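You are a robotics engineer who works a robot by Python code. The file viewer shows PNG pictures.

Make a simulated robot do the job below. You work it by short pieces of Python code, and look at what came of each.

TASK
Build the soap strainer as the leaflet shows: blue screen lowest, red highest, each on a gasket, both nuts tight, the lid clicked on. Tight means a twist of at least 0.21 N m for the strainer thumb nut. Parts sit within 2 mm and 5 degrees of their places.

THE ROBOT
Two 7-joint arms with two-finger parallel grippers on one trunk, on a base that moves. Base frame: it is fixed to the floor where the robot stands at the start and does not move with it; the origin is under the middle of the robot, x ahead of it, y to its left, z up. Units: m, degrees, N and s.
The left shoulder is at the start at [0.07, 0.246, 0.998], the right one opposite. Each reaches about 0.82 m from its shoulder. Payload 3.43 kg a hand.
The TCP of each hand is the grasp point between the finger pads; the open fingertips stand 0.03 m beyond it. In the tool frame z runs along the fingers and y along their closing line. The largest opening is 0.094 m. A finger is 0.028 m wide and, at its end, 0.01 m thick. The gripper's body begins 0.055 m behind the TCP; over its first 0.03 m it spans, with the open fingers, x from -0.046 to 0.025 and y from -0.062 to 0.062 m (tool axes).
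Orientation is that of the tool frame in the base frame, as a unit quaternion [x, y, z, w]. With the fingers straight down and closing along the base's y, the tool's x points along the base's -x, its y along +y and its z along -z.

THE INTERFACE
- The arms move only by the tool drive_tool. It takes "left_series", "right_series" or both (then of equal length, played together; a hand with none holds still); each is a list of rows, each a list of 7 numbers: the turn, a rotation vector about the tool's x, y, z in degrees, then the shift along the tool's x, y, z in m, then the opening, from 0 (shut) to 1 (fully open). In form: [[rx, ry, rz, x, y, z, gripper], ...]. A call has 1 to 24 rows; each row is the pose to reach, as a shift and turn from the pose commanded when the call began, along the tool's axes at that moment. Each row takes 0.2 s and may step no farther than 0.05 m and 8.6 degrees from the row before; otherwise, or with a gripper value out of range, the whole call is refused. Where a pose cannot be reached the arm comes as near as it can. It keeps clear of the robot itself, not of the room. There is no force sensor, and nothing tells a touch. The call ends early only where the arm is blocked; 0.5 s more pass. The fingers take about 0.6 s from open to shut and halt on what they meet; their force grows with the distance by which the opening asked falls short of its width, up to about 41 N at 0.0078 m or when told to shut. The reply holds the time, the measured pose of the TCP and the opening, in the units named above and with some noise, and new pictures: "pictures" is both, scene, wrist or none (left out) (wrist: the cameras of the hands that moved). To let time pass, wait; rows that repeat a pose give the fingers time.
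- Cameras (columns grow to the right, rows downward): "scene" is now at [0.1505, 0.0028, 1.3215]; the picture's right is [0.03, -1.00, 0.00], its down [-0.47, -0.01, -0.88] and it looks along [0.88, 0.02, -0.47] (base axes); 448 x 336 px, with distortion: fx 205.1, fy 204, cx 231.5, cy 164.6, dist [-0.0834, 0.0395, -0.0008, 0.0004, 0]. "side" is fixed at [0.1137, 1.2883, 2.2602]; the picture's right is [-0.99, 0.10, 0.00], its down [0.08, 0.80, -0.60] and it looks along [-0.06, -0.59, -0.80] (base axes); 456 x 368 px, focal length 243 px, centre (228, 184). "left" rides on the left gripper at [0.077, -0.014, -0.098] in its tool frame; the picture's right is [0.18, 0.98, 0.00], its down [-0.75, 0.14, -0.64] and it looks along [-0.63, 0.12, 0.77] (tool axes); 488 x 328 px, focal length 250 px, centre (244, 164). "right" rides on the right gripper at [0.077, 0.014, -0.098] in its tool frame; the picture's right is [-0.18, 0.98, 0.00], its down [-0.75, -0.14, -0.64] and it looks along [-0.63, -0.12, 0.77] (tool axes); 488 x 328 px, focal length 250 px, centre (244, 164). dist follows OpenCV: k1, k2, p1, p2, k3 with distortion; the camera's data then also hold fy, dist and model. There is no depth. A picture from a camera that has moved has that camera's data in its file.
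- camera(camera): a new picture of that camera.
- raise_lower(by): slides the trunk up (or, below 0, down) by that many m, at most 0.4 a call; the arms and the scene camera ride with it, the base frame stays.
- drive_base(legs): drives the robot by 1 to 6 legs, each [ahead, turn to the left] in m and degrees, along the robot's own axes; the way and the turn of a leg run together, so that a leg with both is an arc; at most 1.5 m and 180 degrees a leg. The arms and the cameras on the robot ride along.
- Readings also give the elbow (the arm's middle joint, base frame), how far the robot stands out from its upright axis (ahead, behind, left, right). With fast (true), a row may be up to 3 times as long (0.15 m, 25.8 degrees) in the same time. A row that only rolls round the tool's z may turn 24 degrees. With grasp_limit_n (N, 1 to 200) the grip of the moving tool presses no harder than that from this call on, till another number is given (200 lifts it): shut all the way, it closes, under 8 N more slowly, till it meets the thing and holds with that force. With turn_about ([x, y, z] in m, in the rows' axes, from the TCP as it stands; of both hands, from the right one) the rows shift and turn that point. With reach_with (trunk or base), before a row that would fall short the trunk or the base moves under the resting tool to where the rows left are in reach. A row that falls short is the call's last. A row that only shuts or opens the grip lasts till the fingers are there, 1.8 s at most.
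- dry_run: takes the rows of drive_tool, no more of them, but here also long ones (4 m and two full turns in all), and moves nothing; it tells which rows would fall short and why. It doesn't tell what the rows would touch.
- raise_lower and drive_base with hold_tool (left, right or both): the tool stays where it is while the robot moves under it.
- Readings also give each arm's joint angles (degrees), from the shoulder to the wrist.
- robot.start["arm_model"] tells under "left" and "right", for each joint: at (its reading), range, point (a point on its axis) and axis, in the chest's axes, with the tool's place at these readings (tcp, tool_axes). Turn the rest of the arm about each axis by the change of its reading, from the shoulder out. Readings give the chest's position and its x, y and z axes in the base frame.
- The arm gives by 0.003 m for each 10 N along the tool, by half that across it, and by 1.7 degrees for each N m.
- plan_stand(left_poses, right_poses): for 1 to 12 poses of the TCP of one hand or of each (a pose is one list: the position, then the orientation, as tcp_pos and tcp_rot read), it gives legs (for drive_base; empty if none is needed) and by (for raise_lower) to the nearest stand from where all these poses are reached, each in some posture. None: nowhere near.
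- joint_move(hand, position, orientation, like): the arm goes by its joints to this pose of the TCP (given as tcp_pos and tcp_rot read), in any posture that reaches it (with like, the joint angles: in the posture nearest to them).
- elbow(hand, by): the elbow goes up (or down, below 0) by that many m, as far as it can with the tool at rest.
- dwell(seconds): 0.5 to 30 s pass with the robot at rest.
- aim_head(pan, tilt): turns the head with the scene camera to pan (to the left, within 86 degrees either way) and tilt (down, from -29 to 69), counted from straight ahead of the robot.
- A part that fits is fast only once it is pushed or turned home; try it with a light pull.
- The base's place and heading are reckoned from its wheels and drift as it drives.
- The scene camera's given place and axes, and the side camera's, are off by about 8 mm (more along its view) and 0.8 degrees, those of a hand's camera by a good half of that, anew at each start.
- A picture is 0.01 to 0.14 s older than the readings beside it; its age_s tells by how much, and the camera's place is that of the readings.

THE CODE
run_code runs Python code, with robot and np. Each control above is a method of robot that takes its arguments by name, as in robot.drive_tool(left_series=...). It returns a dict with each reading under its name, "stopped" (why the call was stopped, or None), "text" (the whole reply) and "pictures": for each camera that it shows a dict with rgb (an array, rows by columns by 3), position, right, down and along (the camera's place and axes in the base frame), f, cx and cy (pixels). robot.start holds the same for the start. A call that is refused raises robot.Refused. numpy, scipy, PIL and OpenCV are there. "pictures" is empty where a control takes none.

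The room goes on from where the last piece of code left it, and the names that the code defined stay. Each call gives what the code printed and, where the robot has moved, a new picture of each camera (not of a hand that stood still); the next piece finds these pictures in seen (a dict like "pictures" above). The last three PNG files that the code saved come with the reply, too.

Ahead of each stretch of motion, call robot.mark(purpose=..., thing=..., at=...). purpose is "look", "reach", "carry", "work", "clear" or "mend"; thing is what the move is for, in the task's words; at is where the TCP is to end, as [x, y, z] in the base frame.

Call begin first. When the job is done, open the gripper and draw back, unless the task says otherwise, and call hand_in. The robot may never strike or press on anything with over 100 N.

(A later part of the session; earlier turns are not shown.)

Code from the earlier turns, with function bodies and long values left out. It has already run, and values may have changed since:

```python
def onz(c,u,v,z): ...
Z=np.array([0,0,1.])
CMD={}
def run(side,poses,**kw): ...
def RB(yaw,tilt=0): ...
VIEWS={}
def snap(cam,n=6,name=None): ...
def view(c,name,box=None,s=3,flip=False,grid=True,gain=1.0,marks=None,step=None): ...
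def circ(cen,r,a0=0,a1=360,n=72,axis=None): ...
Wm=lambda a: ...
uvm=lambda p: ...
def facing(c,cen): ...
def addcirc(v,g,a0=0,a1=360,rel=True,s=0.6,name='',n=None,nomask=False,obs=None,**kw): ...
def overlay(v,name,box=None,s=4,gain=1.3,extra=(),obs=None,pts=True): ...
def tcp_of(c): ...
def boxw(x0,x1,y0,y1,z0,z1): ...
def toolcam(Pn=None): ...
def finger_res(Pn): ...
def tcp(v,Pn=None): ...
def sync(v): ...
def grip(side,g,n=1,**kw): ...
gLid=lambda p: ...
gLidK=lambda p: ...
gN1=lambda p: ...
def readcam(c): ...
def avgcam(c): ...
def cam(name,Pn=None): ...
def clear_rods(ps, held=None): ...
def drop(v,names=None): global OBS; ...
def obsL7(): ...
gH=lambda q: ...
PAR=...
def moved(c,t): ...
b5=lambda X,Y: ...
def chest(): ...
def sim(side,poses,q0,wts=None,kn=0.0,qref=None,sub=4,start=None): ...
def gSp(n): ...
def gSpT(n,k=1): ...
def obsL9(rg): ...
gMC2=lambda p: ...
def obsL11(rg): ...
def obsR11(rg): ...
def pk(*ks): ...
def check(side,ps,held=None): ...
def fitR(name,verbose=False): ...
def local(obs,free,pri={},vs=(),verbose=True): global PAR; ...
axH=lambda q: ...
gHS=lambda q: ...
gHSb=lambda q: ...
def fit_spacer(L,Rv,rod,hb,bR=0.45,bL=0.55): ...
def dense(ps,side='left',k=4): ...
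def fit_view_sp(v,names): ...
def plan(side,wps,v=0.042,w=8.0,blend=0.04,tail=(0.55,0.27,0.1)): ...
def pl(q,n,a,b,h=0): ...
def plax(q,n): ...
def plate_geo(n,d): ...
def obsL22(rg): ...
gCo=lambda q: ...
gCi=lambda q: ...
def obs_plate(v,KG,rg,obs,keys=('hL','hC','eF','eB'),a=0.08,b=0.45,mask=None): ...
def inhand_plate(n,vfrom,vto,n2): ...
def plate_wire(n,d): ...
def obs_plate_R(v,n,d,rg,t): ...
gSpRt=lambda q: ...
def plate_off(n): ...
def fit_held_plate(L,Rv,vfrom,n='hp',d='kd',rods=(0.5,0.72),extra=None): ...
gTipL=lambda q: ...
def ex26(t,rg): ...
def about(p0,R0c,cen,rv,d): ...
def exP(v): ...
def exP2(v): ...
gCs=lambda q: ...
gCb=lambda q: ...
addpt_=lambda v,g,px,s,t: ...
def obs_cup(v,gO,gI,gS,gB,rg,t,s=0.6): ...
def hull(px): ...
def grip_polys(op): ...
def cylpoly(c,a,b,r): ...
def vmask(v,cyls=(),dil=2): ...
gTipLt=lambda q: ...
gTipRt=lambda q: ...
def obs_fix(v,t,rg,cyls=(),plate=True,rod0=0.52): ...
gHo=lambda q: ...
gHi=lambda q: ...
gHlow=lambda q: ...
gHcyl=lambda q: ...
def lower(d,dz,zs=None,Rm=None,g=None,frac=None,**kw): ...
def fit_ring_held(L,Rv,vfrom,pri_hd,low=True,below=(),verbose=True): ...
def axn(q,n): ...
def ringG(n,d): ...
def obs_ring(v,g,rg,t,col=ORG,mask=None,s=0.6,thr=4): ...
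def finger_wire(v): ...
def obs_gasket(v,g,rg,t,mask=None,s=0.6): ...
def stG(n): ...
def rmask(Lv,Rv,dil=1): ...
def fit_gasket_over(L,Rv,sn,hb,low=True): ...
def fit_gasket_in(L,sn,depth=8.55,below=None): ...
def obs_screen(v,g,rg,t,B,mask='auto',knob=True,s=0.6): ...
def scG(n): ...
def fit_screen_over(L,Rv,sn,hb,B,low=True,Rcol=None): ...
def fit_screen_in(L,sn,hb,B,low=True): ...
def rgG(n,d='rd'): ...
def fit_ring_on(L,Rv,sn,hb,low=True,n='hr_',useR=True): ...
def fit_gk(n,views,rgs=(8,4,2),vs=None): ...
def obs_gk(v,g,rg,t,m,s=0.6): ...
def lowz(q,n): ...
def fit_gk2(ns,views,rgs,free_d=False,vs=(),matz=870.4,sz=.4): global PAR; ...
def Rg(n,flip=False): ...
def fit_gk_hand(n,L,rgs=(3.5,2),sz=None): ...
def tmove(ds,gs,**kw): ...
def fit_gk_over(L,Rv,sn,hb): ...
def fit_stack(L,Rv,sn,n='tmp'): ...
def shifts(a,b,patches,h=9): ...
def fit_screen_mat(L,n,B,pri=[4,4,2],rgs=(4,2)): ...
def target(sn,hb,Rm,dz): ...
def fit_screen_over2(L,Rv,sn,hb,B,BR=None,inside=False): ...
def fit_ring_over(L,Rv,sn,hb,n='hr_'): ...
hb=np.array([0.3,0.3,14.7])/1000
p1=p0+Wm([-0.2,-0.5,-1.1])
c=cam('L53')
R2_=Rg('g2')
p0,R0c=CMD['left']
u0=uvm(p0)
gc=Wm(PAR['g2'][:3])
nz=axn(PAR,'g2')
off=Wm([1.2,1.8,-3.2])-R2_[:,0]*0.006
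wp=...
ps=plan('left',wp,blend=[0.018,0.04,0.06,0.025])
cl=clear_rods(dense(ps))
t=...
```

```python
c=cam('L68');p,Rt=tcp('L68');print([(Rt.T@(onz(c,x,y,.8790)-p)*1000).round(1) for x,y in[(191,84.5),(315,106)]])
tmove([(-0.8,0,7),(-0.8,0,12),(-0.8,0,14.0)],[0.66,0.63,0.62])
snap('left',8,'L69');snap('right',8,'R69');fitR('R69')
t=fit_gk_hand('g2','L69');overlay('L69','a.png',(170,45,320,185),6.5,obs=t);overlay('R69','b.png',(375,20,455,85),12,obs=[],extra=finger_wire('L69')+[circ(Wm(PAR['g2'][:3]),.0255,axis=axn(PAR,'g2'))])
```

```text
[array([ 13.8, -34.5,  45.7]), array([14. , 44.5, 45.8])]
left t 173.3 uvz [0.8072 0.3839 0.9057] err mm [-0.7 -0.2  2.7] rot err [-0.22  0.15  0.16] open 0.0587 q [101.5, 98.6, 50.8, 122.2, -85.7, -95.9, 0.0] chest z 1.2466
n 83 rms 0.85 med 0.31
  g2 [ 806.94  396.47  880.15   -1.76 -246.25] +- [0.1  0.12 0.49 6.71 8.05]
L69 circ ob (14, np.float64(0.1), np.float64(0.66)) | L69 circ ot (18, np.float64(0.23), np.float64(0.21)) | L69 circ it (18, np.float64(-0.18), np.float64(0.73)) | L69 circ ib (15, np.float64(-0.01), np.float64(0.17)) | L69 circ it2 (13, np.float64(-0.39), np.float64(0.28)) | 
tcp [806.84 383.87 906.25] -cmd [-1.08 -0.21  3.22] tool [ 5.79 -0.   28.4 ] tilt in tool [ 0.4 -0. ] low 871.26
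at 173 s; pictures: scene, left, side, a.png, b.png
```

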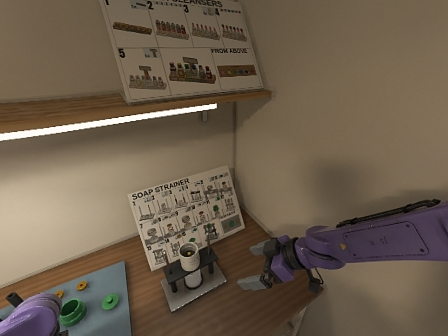

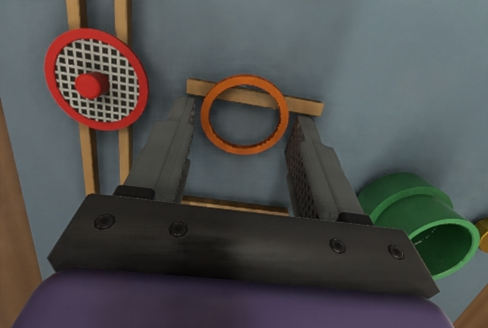

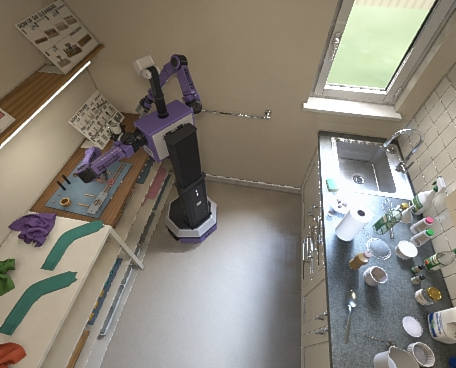

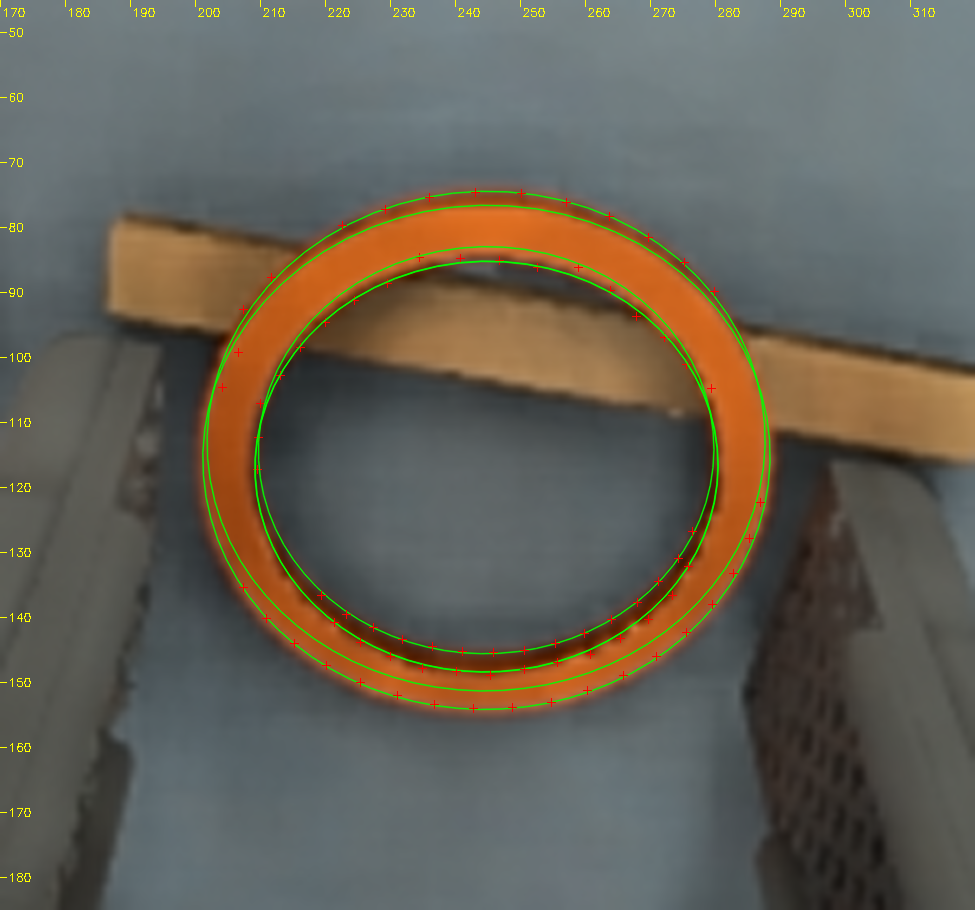

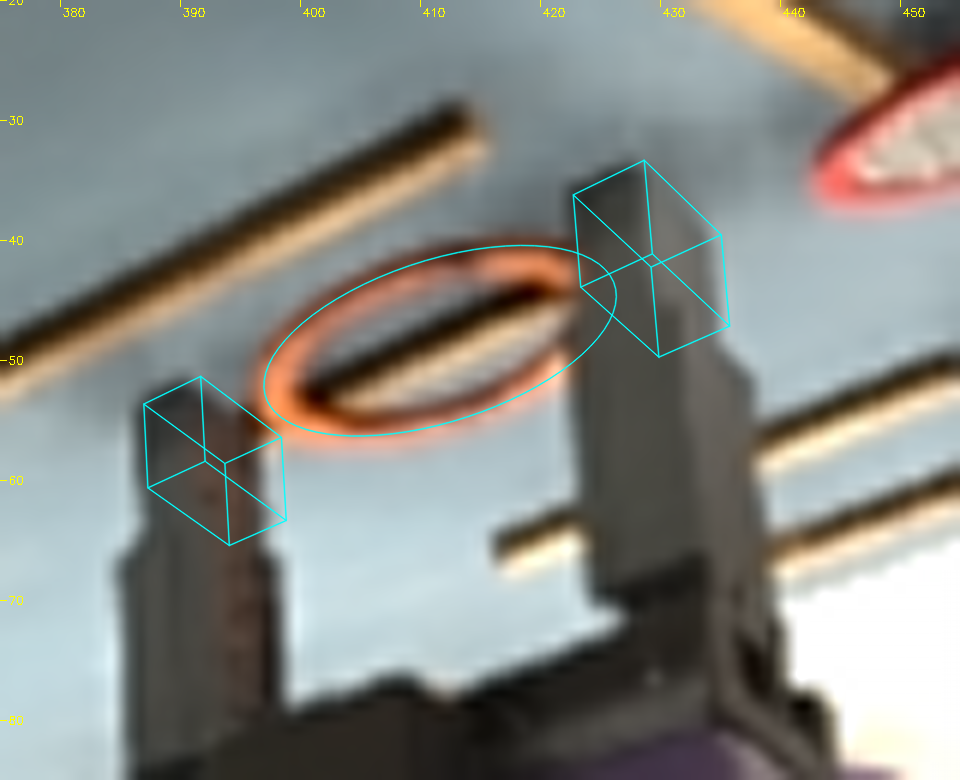

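```python
tmove([(-0.2,0,1.3),(-0.2,0,1.3)],[0.62,0.0],grasp_limit_n=12)
snap('left',8,'L70')
t=fit_gk_hand('g2','L70');overlay('L70','a.png',(170,45,320,185),6.5,obs=t)
p,Rt=tcp('L70');hb=Rt.T@(Wm(PAR['g2'][:3])-p)+np.array([0.6,0,-1.0])/1000
p0,R0c=CMD['left'];tg=PAR['st2']-uvm(RB(-70)@hb)+[-0.4,0.3,0];tg[2]=PAR['st2'][2]+30+5.5-4.0;print(tg)
wp=[(p0+Wm([0,-4,35]),R0c,0.0,0.02),(Wm([792,170,1045]),RB(-74,-3),0.0),(Wm([785,0,1098]),RB(-70),0.0),(Wm([tg[0],tg[1],1094]),RB(-70),0.0,0.03),(Wm(tg),RB(-70),0.0,0.02)]
ps=plan('left',wp,blend=[0.015,0.06,0.04,0.018]);print(len(ps));check('left',ps,25);print(clear_rods(dense(ps),25))
```

```text
left t 174.4 uvz [0.8073 0.3837 0.9052] err mm [-0.6 -0.5  3.5] rot err [-0.15  0.05  0.15] open 0.0496 q [101.5, 98.5, 50.7, 122.2, -85.7, -95.7, -0.1] chest z 1.2466
n 77 rms 0.91 med 0.45
  g2 [ 807.49  396.62  880.97  -33.15 -252.3 ] +- [ 0.12  0.14  0.56 12.31  9.21]
L70 circ ob (13, np.float64(-0.05), np.float64(0.42)) | L70 circ ot (13, np.float64(0.27), np.float64(0.18)) | L70 circ it (18, np.float64(-0.17), np.float64(0.79)) | L70 circ ib (15, np.float64(-0.12), np.float64(0.28)) | L70 circ it2 (13, np.float64(-0.15), np.float64(0.14)) | 
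tcp [806.87 383.68 905.77] -cmd [-1.05 -0.53  4.05] tool [ 6.43  0.5  27.22] tilt in tool [ 0.1 -1.7] low 871.9
[ 861.6381  -14.2032 1070.4069]
18
elbow low [ 619.  588. 1223.] elbow end [ 772.  306. 1303.] q end [104.  32.  72.  83. -47. -98.  39.] rods (np.float64(22.2), 10, 'L', 5)
18 rows; every row is in reach
(np.float64(22.2), 43, 'L', 5)
at 174 s; pictures: scene, left, side, a.png
```

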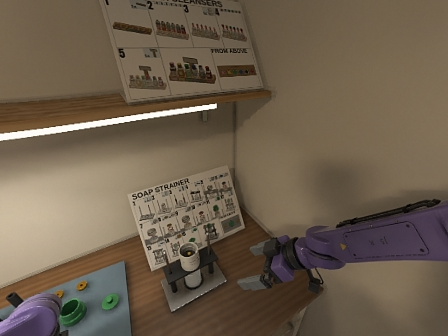

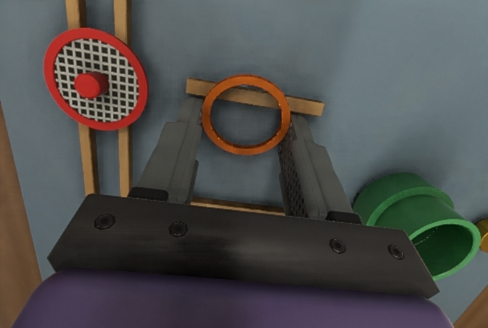

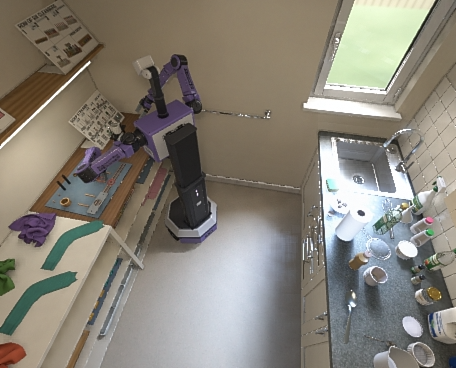

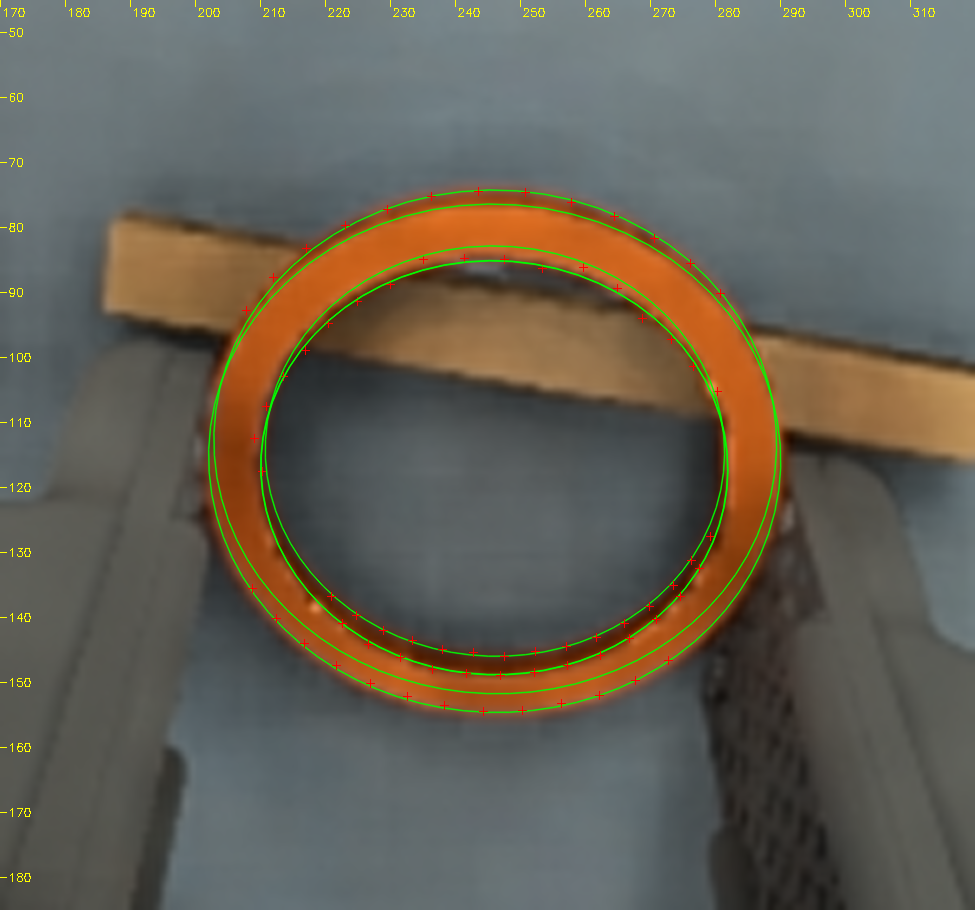

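```python
robot.mark(purpose='carry',thing='third gasket into the second ring',at=list(ps[-1][0]+Wm([0,0,-3])))
run('left',ps);snap('left',8,'L71');snap('right',8,'R71');fitR('R71')
t=fit_gk_over('L71','R71','st2',hb)
overlay('L71','a.png',(180,25,310,165),7,obs=t);overlay('R71','b.png',(205,100,290,165),12,obs=t,pts=False,extra=finger_wire('L71'))
```

```text
left t 178.3 uvz [ 0.8615 -0.0179  1.0744] err mm [-0.1 -3.7  4. ] rot err [0.   0.   0.22] open 0.0495 q [103.3, 32.3, 74.7, 82.5, -46.8, -100.6, 41.0] chest z 1.243
n 168 rms 0.67 med 0.33
  hg [ 858.79   -7.81 1049.81  -22.67  -10.61] +- [ 0.19  0.22  0.5  13.26 10.76]
  st2 [ 860.17   -7.98 1038.73] +- [0.18 0.2  0.35]
  dL71 [-0.2  -0.94 -1.28  0.06 -0.03  0.04] +- [0.26 0.35 0.37 0.08 0.08 0.08]
L71 circ tipL (11, np.float64(-0.18), np.float64(1.11)) | L71 sil rodL (6, np.float64(0.22), np.float64(0.28)) | L71 sil rodR (9, np.float64(-0.18), np.float64(0.21)) | L71 sil rodR (10, np.float64(-0.04), np.float64(0.55)) | L71 line eF (9, np.float64(0.08), np.float64(0.61)) | L71 line eB (9, np.float64(0.11), np.float64(0.07)) | L71 line right (3, np.float64(-0.32), np.float64(0.13)) | L71 circ i (12, np.float64(-0.11), np.float64(0.24)) | L71 circ low (16, np.float64(0.11), np.float64(0.14)) | L71 circ ob (11, np.float64(0.01), np.float64(0.16)) | L71 circ ot (12, np.float64(0.01), np.float64(0.27)) | L71 circ it (20, np.float64(-0.05), np.float64(0.23)) | R71 circ Rob (7, np.float64(-0.12), np.float64(0.42)) | R71 circ Rot (5, np.float64(-0.28), np.float64(0.1)) | R71 sil cyl (6, np.float64(1.0), np.float64(0.63)) | R71 sil cyl (8, np.float64(0.4), np.float64(0.46)) | 
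gasket - rim [-1.38  0.17 11.09] in hand [ 7.27  0.1  25.57] tips above rim 6.65 err [-0.48 -0.5   4.97]
at 178 s; pictures: scene, left, side, a.png, b.png
```

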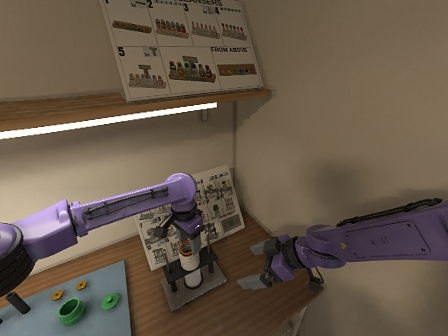

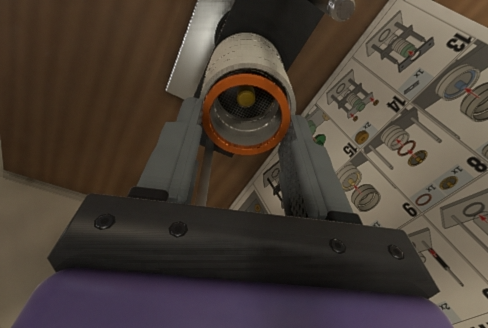

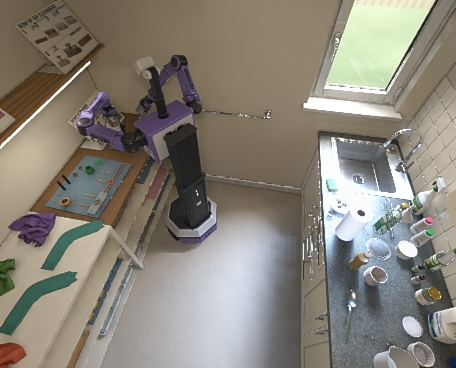

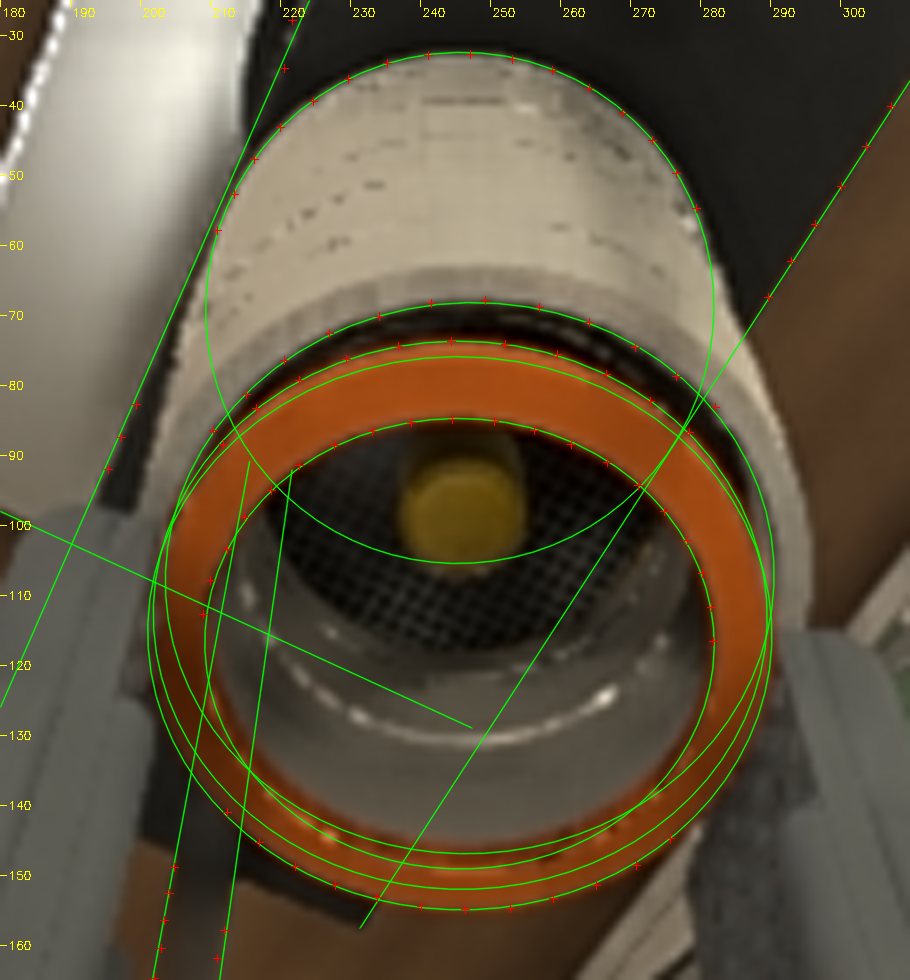

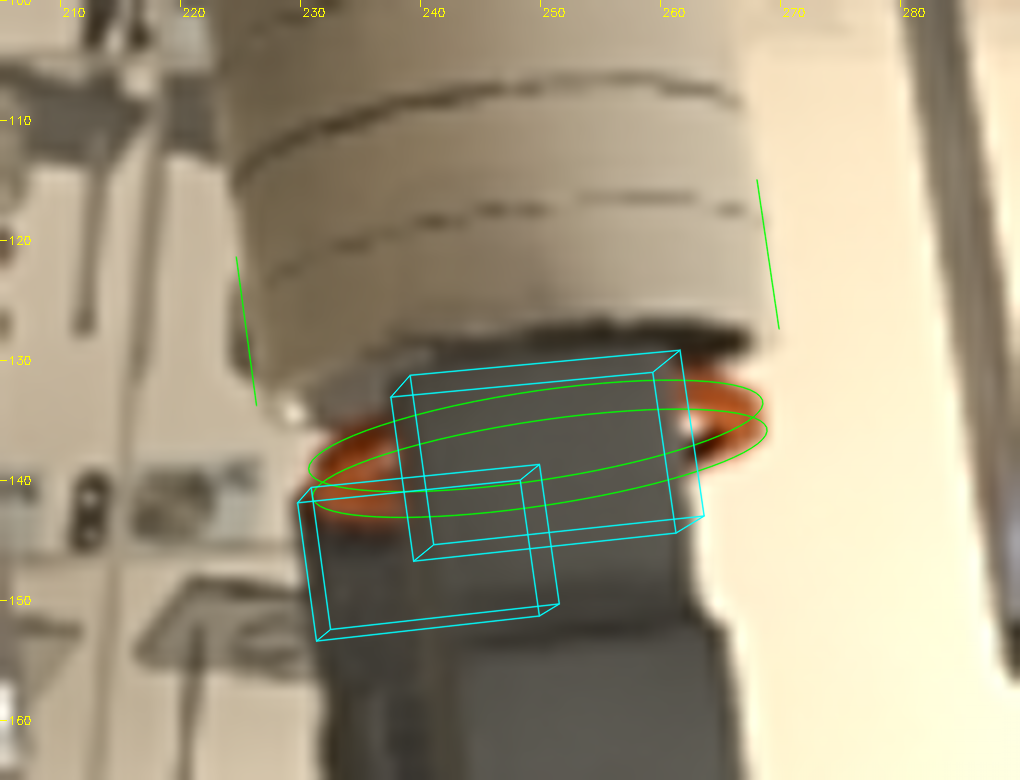

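```python
hb=np.array([7.1,0.1,25.9])/1000
lower([1.3,-0.1],3.2,[1.8])
snap('left',8,'L72');snap('right',8,'R72');fitR('R72')
t=fit_gk_over('L72','R72','st2',hb)
overlay('L72','a.png',(180,25,310,165),7,obs=t);overlay('R72','b.png',(205,100,290,165),12,obs=t,pts=False,extra=finger_wire('L72'))
```

```text
left t 179.2 uvz [ 0.8614 -0.0159  1.0707] err mm [-1.6 -1.6  3.5] rot err [-0.08 -0.08  0.22] open 0.0495 q [102.9, 32.3, 74.5, 82.3, -47.3, -100.0, 40.6] chest z 1.243
n 159 rms 0.57 med 0.27
  hg [ 860.1    -7.62 1045.53  -17.31   -4.54] +- [ 0.18  0.21  0.48 13.14  8.77]
  st2 [ 860.06   -7.94 1038.48] +- [0.18 0.17 0.39]
  dL72 [ 0.76  0.02  0.22 -0.04  0.06  0.04] +- [0.27 0.27 0.31 0.07 0.08 0.08]
L72 circ tipL (12, np.float64(-0.28), np.float64(0.56)) | L72 sil rodL (6, np.float64(0.2), np.float64(0.15)) | L72 sil rodR (9, np.float64(-0.09), np.float64(0.44)) | L72 line eF (8, np.float64(0.2), np.float64(0.57)) | L72 line eB (9, np.float64(0.1), np.float64(0.06)) | L72 line right (4, np.float64(-0.22), np.float64(0.07)) | L72 circ i (12, np.float64(-0.14), np.float64(0.17)) | L72 circ low (16, np.float64(0.04), np.float64(0.15)) | L72 circ ob (11, np.float64(-0.08), np.float64(0.13)) | L72 circ ot (12, np.float64(-0.14), np.float64(0.4)) | L72 circ it (21, np.float64(0.04), np.float64(0.27)) | R72 circ Rob (7, np.float64(-0.37), np.float64(0.49)) | R72 circ Rot (5, np.float64(-0.14), np.float64(0.16)) | R72 sil cyl (5, np.float64(0.94), np.float64(0.67)) | R72 sil cyl (8, np.float64(0.25), np.float64(0.24)) | 
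gasket - rim [0.04 0.32 7.05] in hand [ 7.23  0.11 25.55] tips above rim 2.59 err [-0.5  -0.16  3.87]
at 179 s; pictures: scene, left, side, a.png, b.png
```

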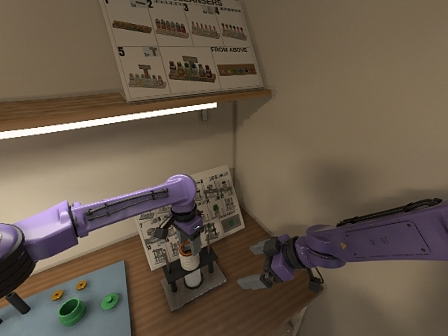

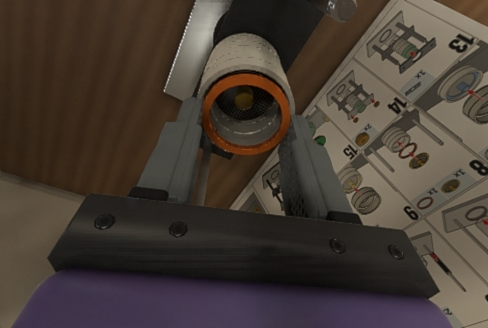

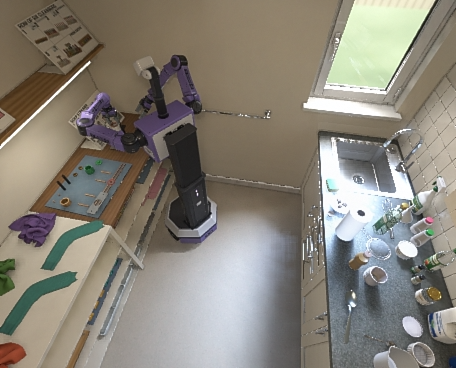

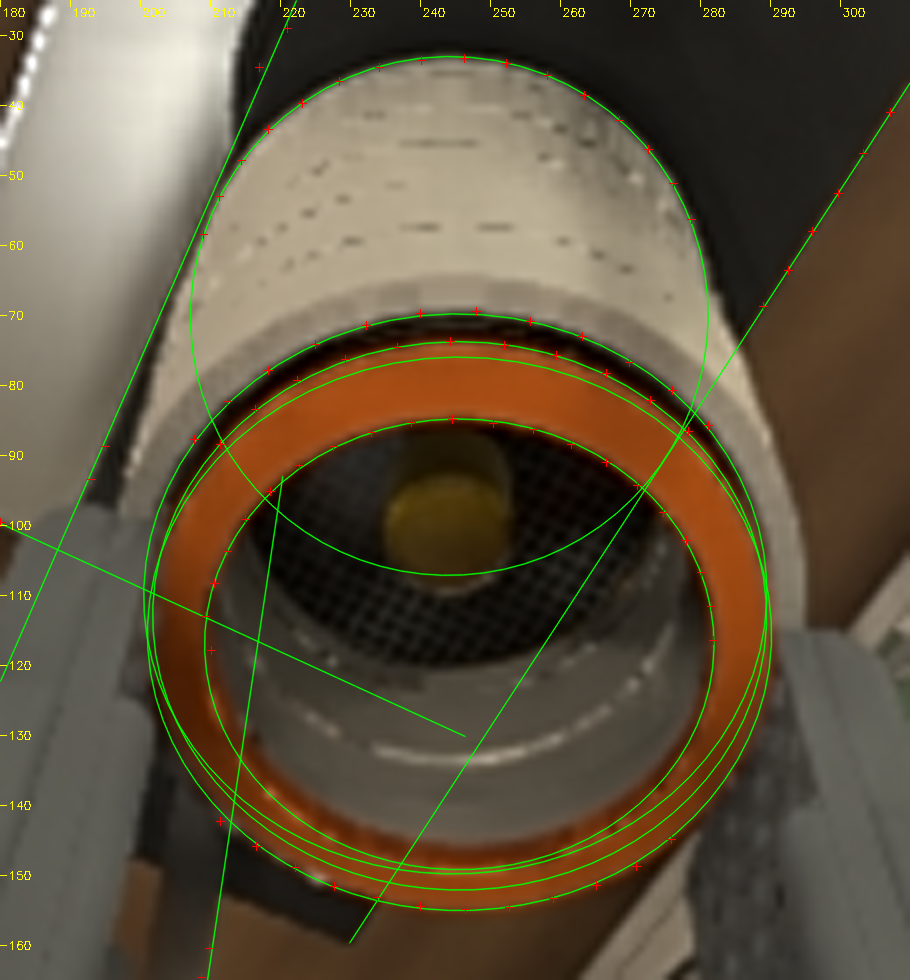

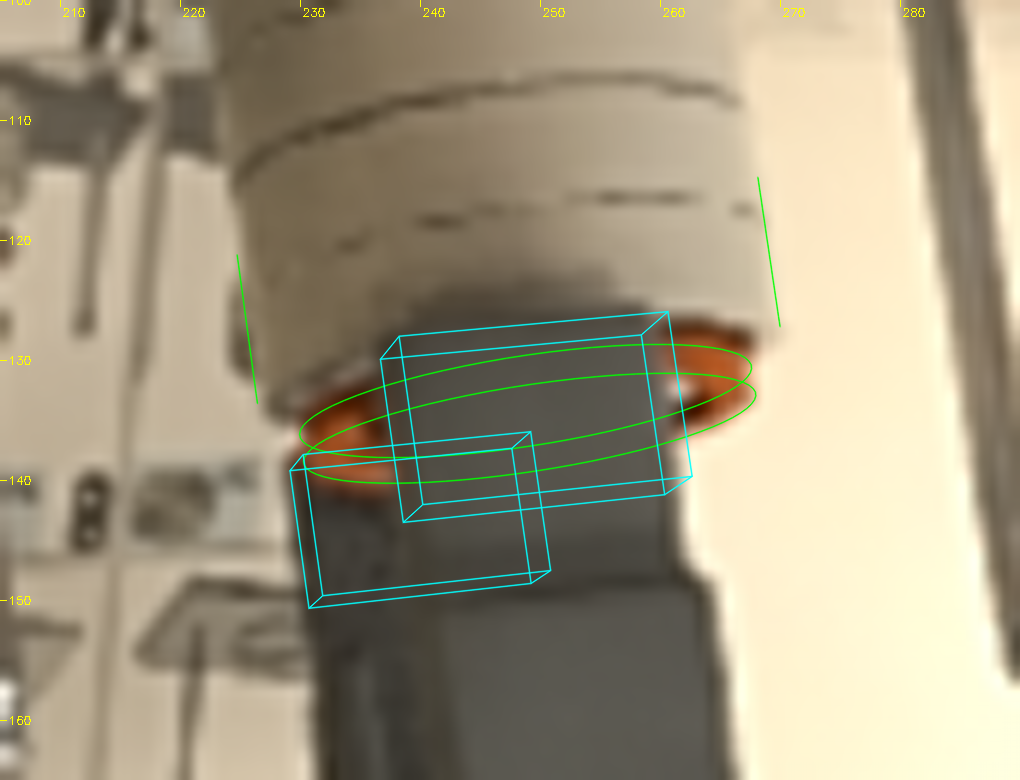

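```python
grip('left',0.62)
snap('left',8,'L73');snap('right',8,'R73');fitR('R73')
overlay('L73','a.png',(180,25,310,165),7,gain=1.5,obs=[],extra=[circ(Wm(PAR['st2']-[0,0,8.3]),r_,facing(cam('L73'),Wm(PAR['st2']))+110,facing(cam('L73'),Wm(PAR['st2']))+250,30) for r_ in(.0254,)])
view(VIEWS['R73'],'b.png',(205,100,290,165),12,gain=1.3)
PAR['red']=np.array([726,406,883.]);print(uvm(onz(cam('L68'),101,75,.8937)),uvm(onz(cam('L69'),88.5,85,.8937)))
g=scG('red');RD=np.array([.75,-.45,-.45])
for rg in(5,2.5):
    t=[]
    for v in('L68','L69','L42'):
        addcirc(v,g['ot'],90,270,rng=rg,mask=None,obs=t,name='ot',col=-RD,n=20);addcirc(v,g['it'],-180,180,rng=rg,mask=None,obs=t,name='it',col=RD,n=40,s=1)
    local(t,['red'],{'red':([726,406,883],[6,6,1])},vs=['L68','L69'],verbose=rg<3)
overlay('L68','c.png',(45,10,175,135),7,obs=t,extra=[circ(*g['kt'](PAR)[:2])])
```

```text
left t 179.7 uvz [ 0.8615 -0.0159  1.0706] err mm [-1.4 -1.6  3.4] rot err [0.   0.   0.22] open 0.0587 q [102.8, 32.2, 74.5, 82.2, -47.3, -100.0, 40.6] chest z 1.243
[728.0793 405.1278 893.7   ] [727.3277 405.3387 893.7   ]
n 167 rms 0.49 med 0.26
  red [726.51 403.49 884.17] +- [0.28 0.12 0.55]
  dL68 [-1.82  0.22  0.36 -0.02 -0.02 -0.02] +- [0.49 0.31 0.54 0.09 0.09 0.09]
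  dL69 [-1.12  0.7   0.58 -0.03 -0.01 -0.02] +- [0.44 0.34 0.6  0.1  0.09 0.09]
at 180 s; pictures: scene, left, side, a.png, b.png, c.png
```

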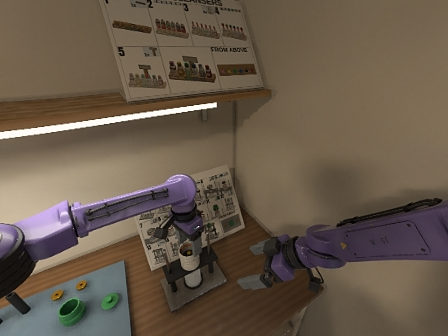

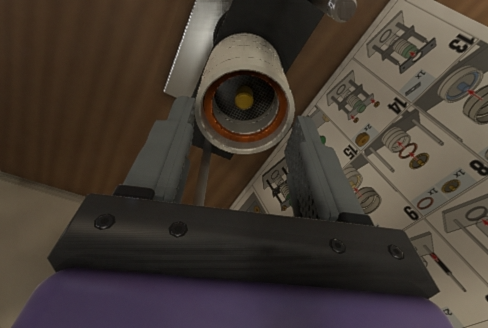

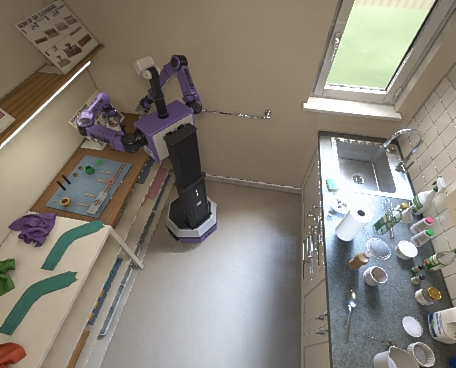

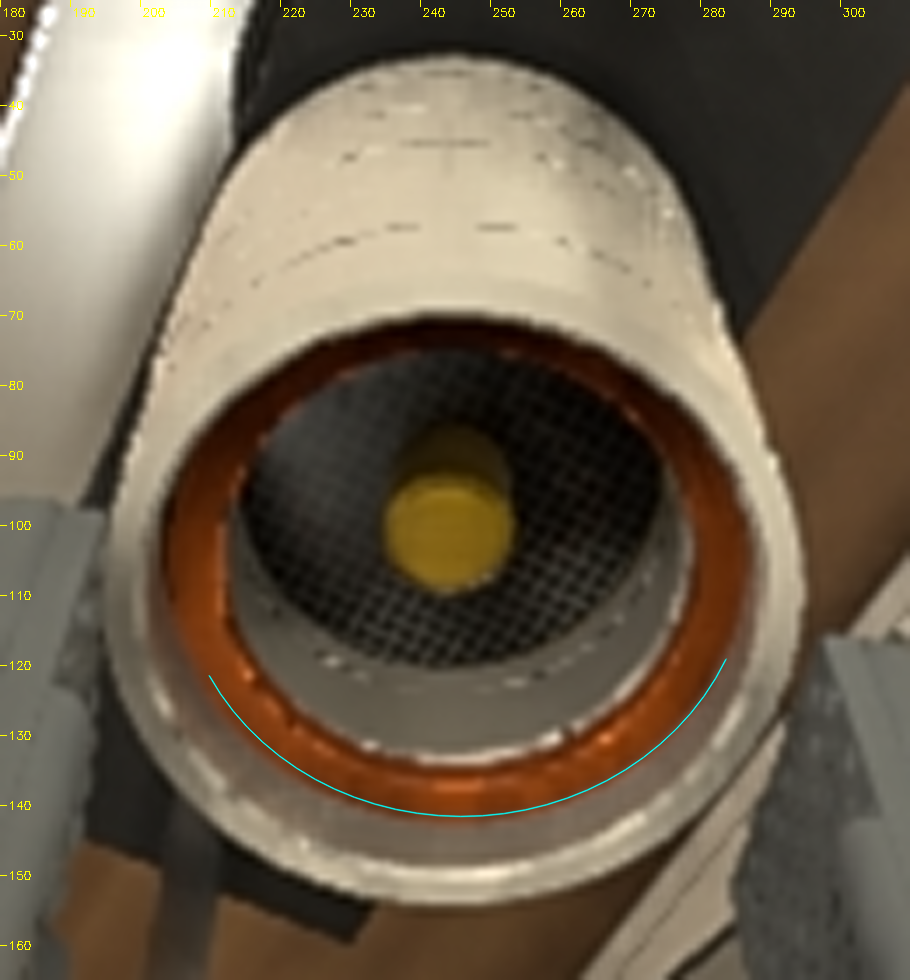

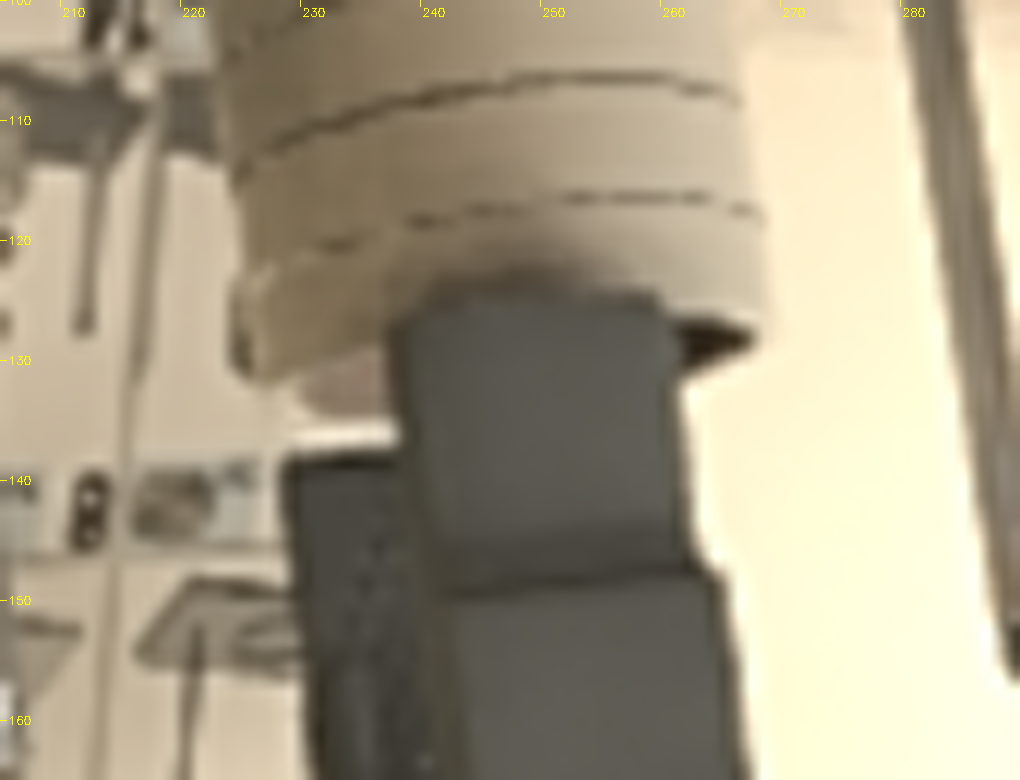

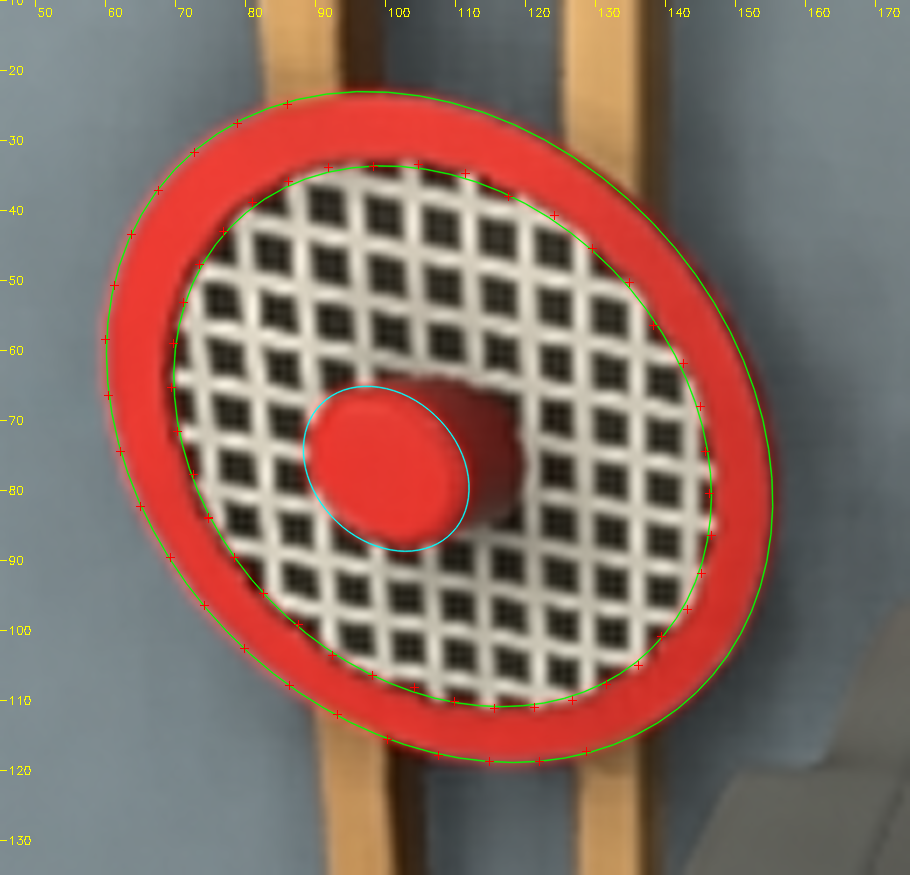

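```python
PAR['red']=np.array([726.8,404.3,883.2]);p0,R0c=CMD['left'];u0=uvm(p0)
wp=[(Wm([u0[0],u0[1],1090]),RB(-70),0.58,0.025),(Wm([790,0,1092]),RB(-70),0.45),(Wm([792,140,1055]),RB(-70),0.38),(Wm([785,300,990]),RB(-70),0.32),(Wm([727.5,405.5,948]),RB(-70),0.3),(Wm([727.5,405.5,928]),RB(-70),0.3,0.025)]
ps=plan('left',wp,blend=[0.012,0.04,0.06,0.06,0.015]);print(len(ps));check('left',ps);cl=clear_rods(dense(ps));print(cl)
if cl[0]>12:
    robot.mark(purpose='reach',thing='red screen',at=list(Wm([727,404.3,915])))
    run('left',ps);snap('left',8,'L74');snap('right',8,'R74');fitR('R74')
    t=fit_screen_mat('L74','red',RD);overlay('L74','a.png',(190,55,300,155),9,obs=t)
    overlay('R74','b.png',(205,70,290,150),12,obs=[],extra=[circ(Wm(PAR['st2']),.02945),circ(Wm(PAR['st2']),.0264)])
```

```text
17
elbow low [ 478.  617. 1196.] elbow end [ 478.  617. 1196.] q end [101. 129.  56. 138. -86. -94.   3.] rods (np.float64(28.0), 3, 'L', 5)
17 rows; every row is in reach
(np.float64(23.7), 17, 'L', 5)
left t 183.5 uvz [0.727  0.4021 0.9298] err mm [-0.5 -3.4  1.8] rot err [ 0.   -0.16  0.14] open 0.0286 q [99.0, 128.4, 56.9, 138.6, -86.2, -92.6, 4.0] chest z 1.2453
n 65 rms 0.49 med 0.41
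  red [726.38 403.73 884.17] +- [0.17 0.21 0.5 ]
L74 circ ot (24, np.float64(-0.07), np.float64(0.34)) | L74 circ it (26, np.float64(-0.1), np.float64(0.34)) | L74 circ kt (12, np.float64(0.27), np.float64(0.14)) | 
tcp [726.06 403.5  930.88] -cmd [-1.44 -2.    2.88] screen-tcp [  0.32   0.23 -46.71] tool [ 0.09  0.25 46.71]
at 183 s; pictures: scene, left, side, a.png, b.png
```

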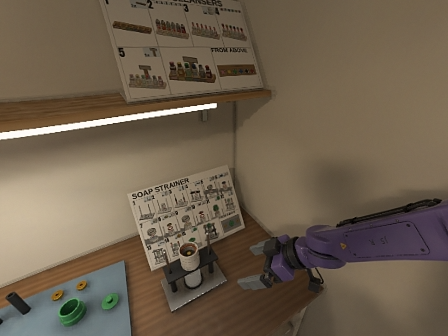

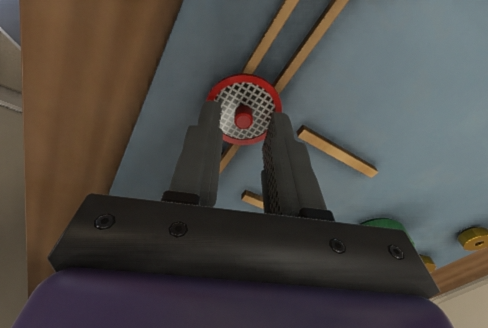

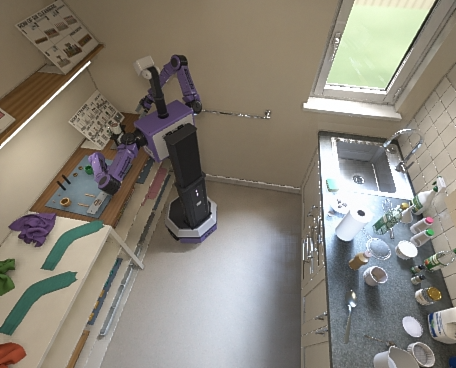

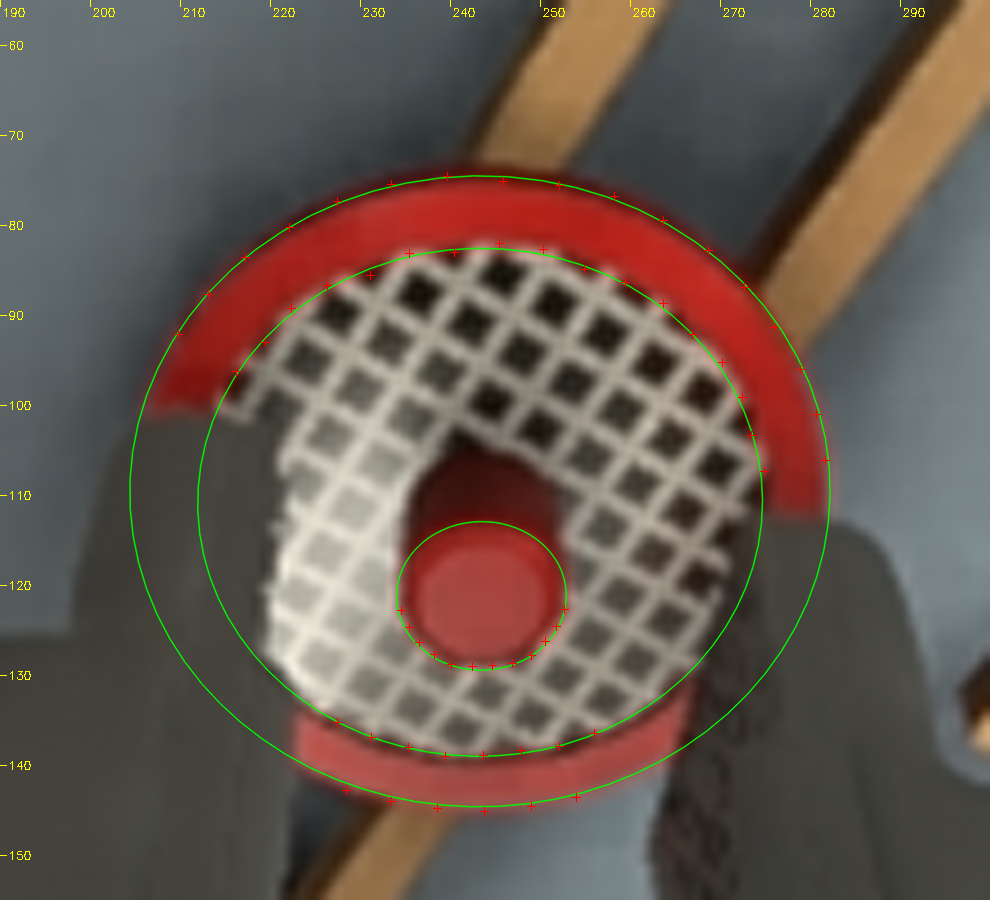

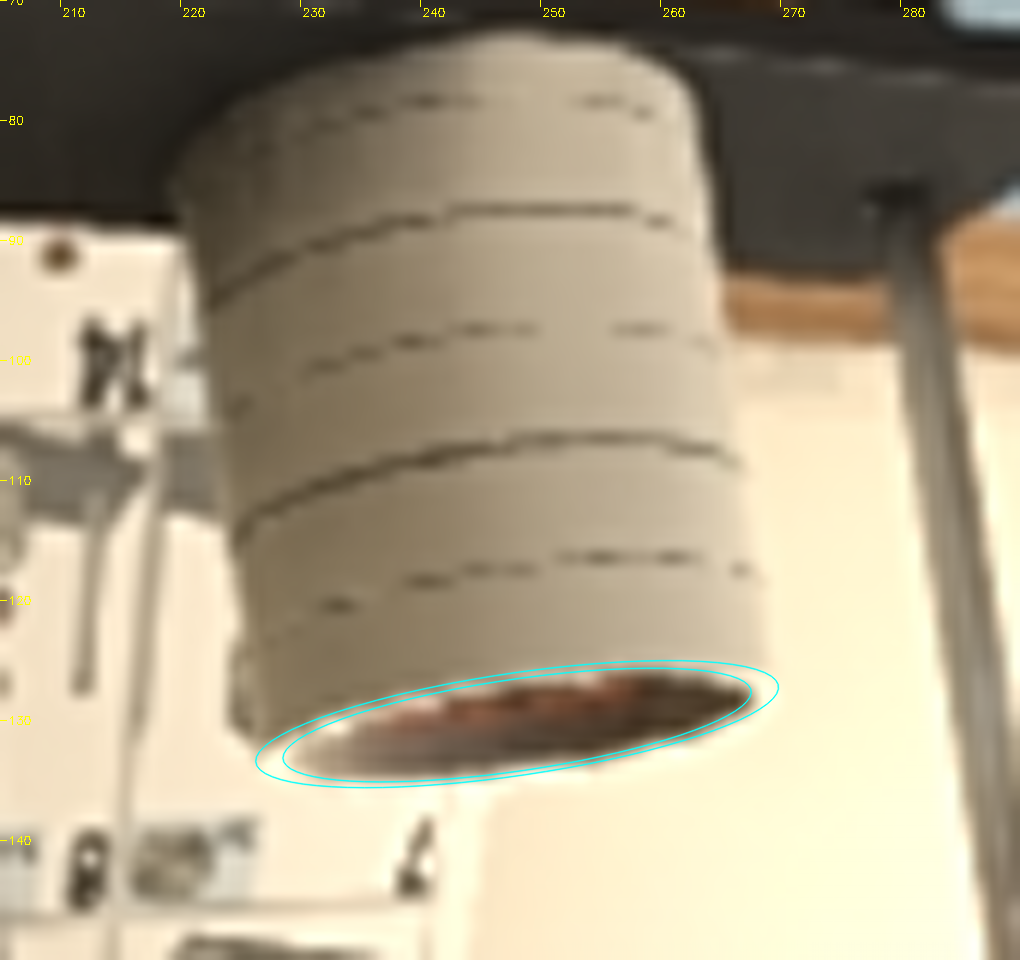

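```python
tmove([(-0.4,0,7),(-0.4,0,12),(-0.4,0,14),(-0.4,0,14)],[0.27,0.24,0.22,0.0],grasp_limit_n=15)
snap('left',8,'L75');t=fit_screen_mat('L75','red',RD,[3,3,.6],(3,2));overlay('L75','a.png',(190,65,300,165),9,obs=t)
p,Rt=tcp('L75');hb=Rt.T@(Wm(PAR['red'])-p)
PAR['st2']=np.array([860.1,-7.85,1038.8])
p0,R0c=CMD['left'];tg=PAR['st2']-uvm(RB(-70)@hb)+[0.3,0.3,7.5-4.2];print(tg)
wp=[(p0+Z*0.03,R0c,0.0,0.025),(Wm([785,300,990]),RB(-70),0.0),(Wm([792,140,1060]),RB(-70),0.0),(Wm([790,0,1100]),RB(-70),0.0),(Wm([tg[0],tg[1],1098]),RB(-70),0.0,0.03),(Wm(tg),RB(-70),0.0,0.02)]
ps=plan('left',wp,blend=[0.015,0.06,0.06,0.04,0.016]);print(len(ps));check('left',ps,6);print(clear_rods(dense(ps),6));print([uvm(x[0]).round(0) for x in ps])
```

```text
left t 185.5 uvz [0.7281 0.4032 0.916 ] err mm [ 0.5 -2.   2. ] rot err [ 0.   -0.16  0.14] open 0.0111 q [101.2, 127.8, 52.5, 136.9, -89.4, -90.8, 3.4] chest z 1.2466
n 39 rms 0.4 med 0.37
  red [727.26 405.38 883.75] +- [0.16 0.22 0.63]
L75 circ ot (21, np.float64(0.08), np.float64(0.2)) | L75 circ it (15, np.float64(-0.14), np.float64(0.36)) | 
tcp [727.45 404.3  916.6 ] -cmd [-0.19 -0.83  2.6 ] screen-tcp [ -0.18   1.08 -32.85] tool [ 1.08  0.12 32.85]
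[ 860.6522   -8.6067 1074.9481]
18
elbow low [ 481.  617. 1200.] elbow end [ 773.  314. 1300.] q end [ 104.   34.   74.   84.  -47. -100.   40.] rods (np.float64(36.5), 10, 'L', 5)
18 rows; every row is in reach
(np.float64(36.5), 43, 'L', 5)
[array([728., 405., 927.]), array([735., 392., 950.]), array([753., 359., 964.]), array([769., 326., 979.]), array([781., 291., 994.]), array([ 787.,  254., 1010.]), array([ 789.,  218., 1026.]), array([ 790.,  181., 1042.]), array([ 791.,  144., 1056.]), array([ 791.,  106., 1069.]), array([ 791.,   68., 1081.]), array([ 791.,   29., 1092.]), array([ 808.,    1., 1099.]), array([ 835.,   -6., 1099.]), array([ 860.,   -8., 1092.]), array([ 861.,   -9., 1082.]), array([ 861.,   -9., 1077.]), array([ 861.,   -9., 1075.])]
at 186 s; pictures: scene, left, side, a.png
```

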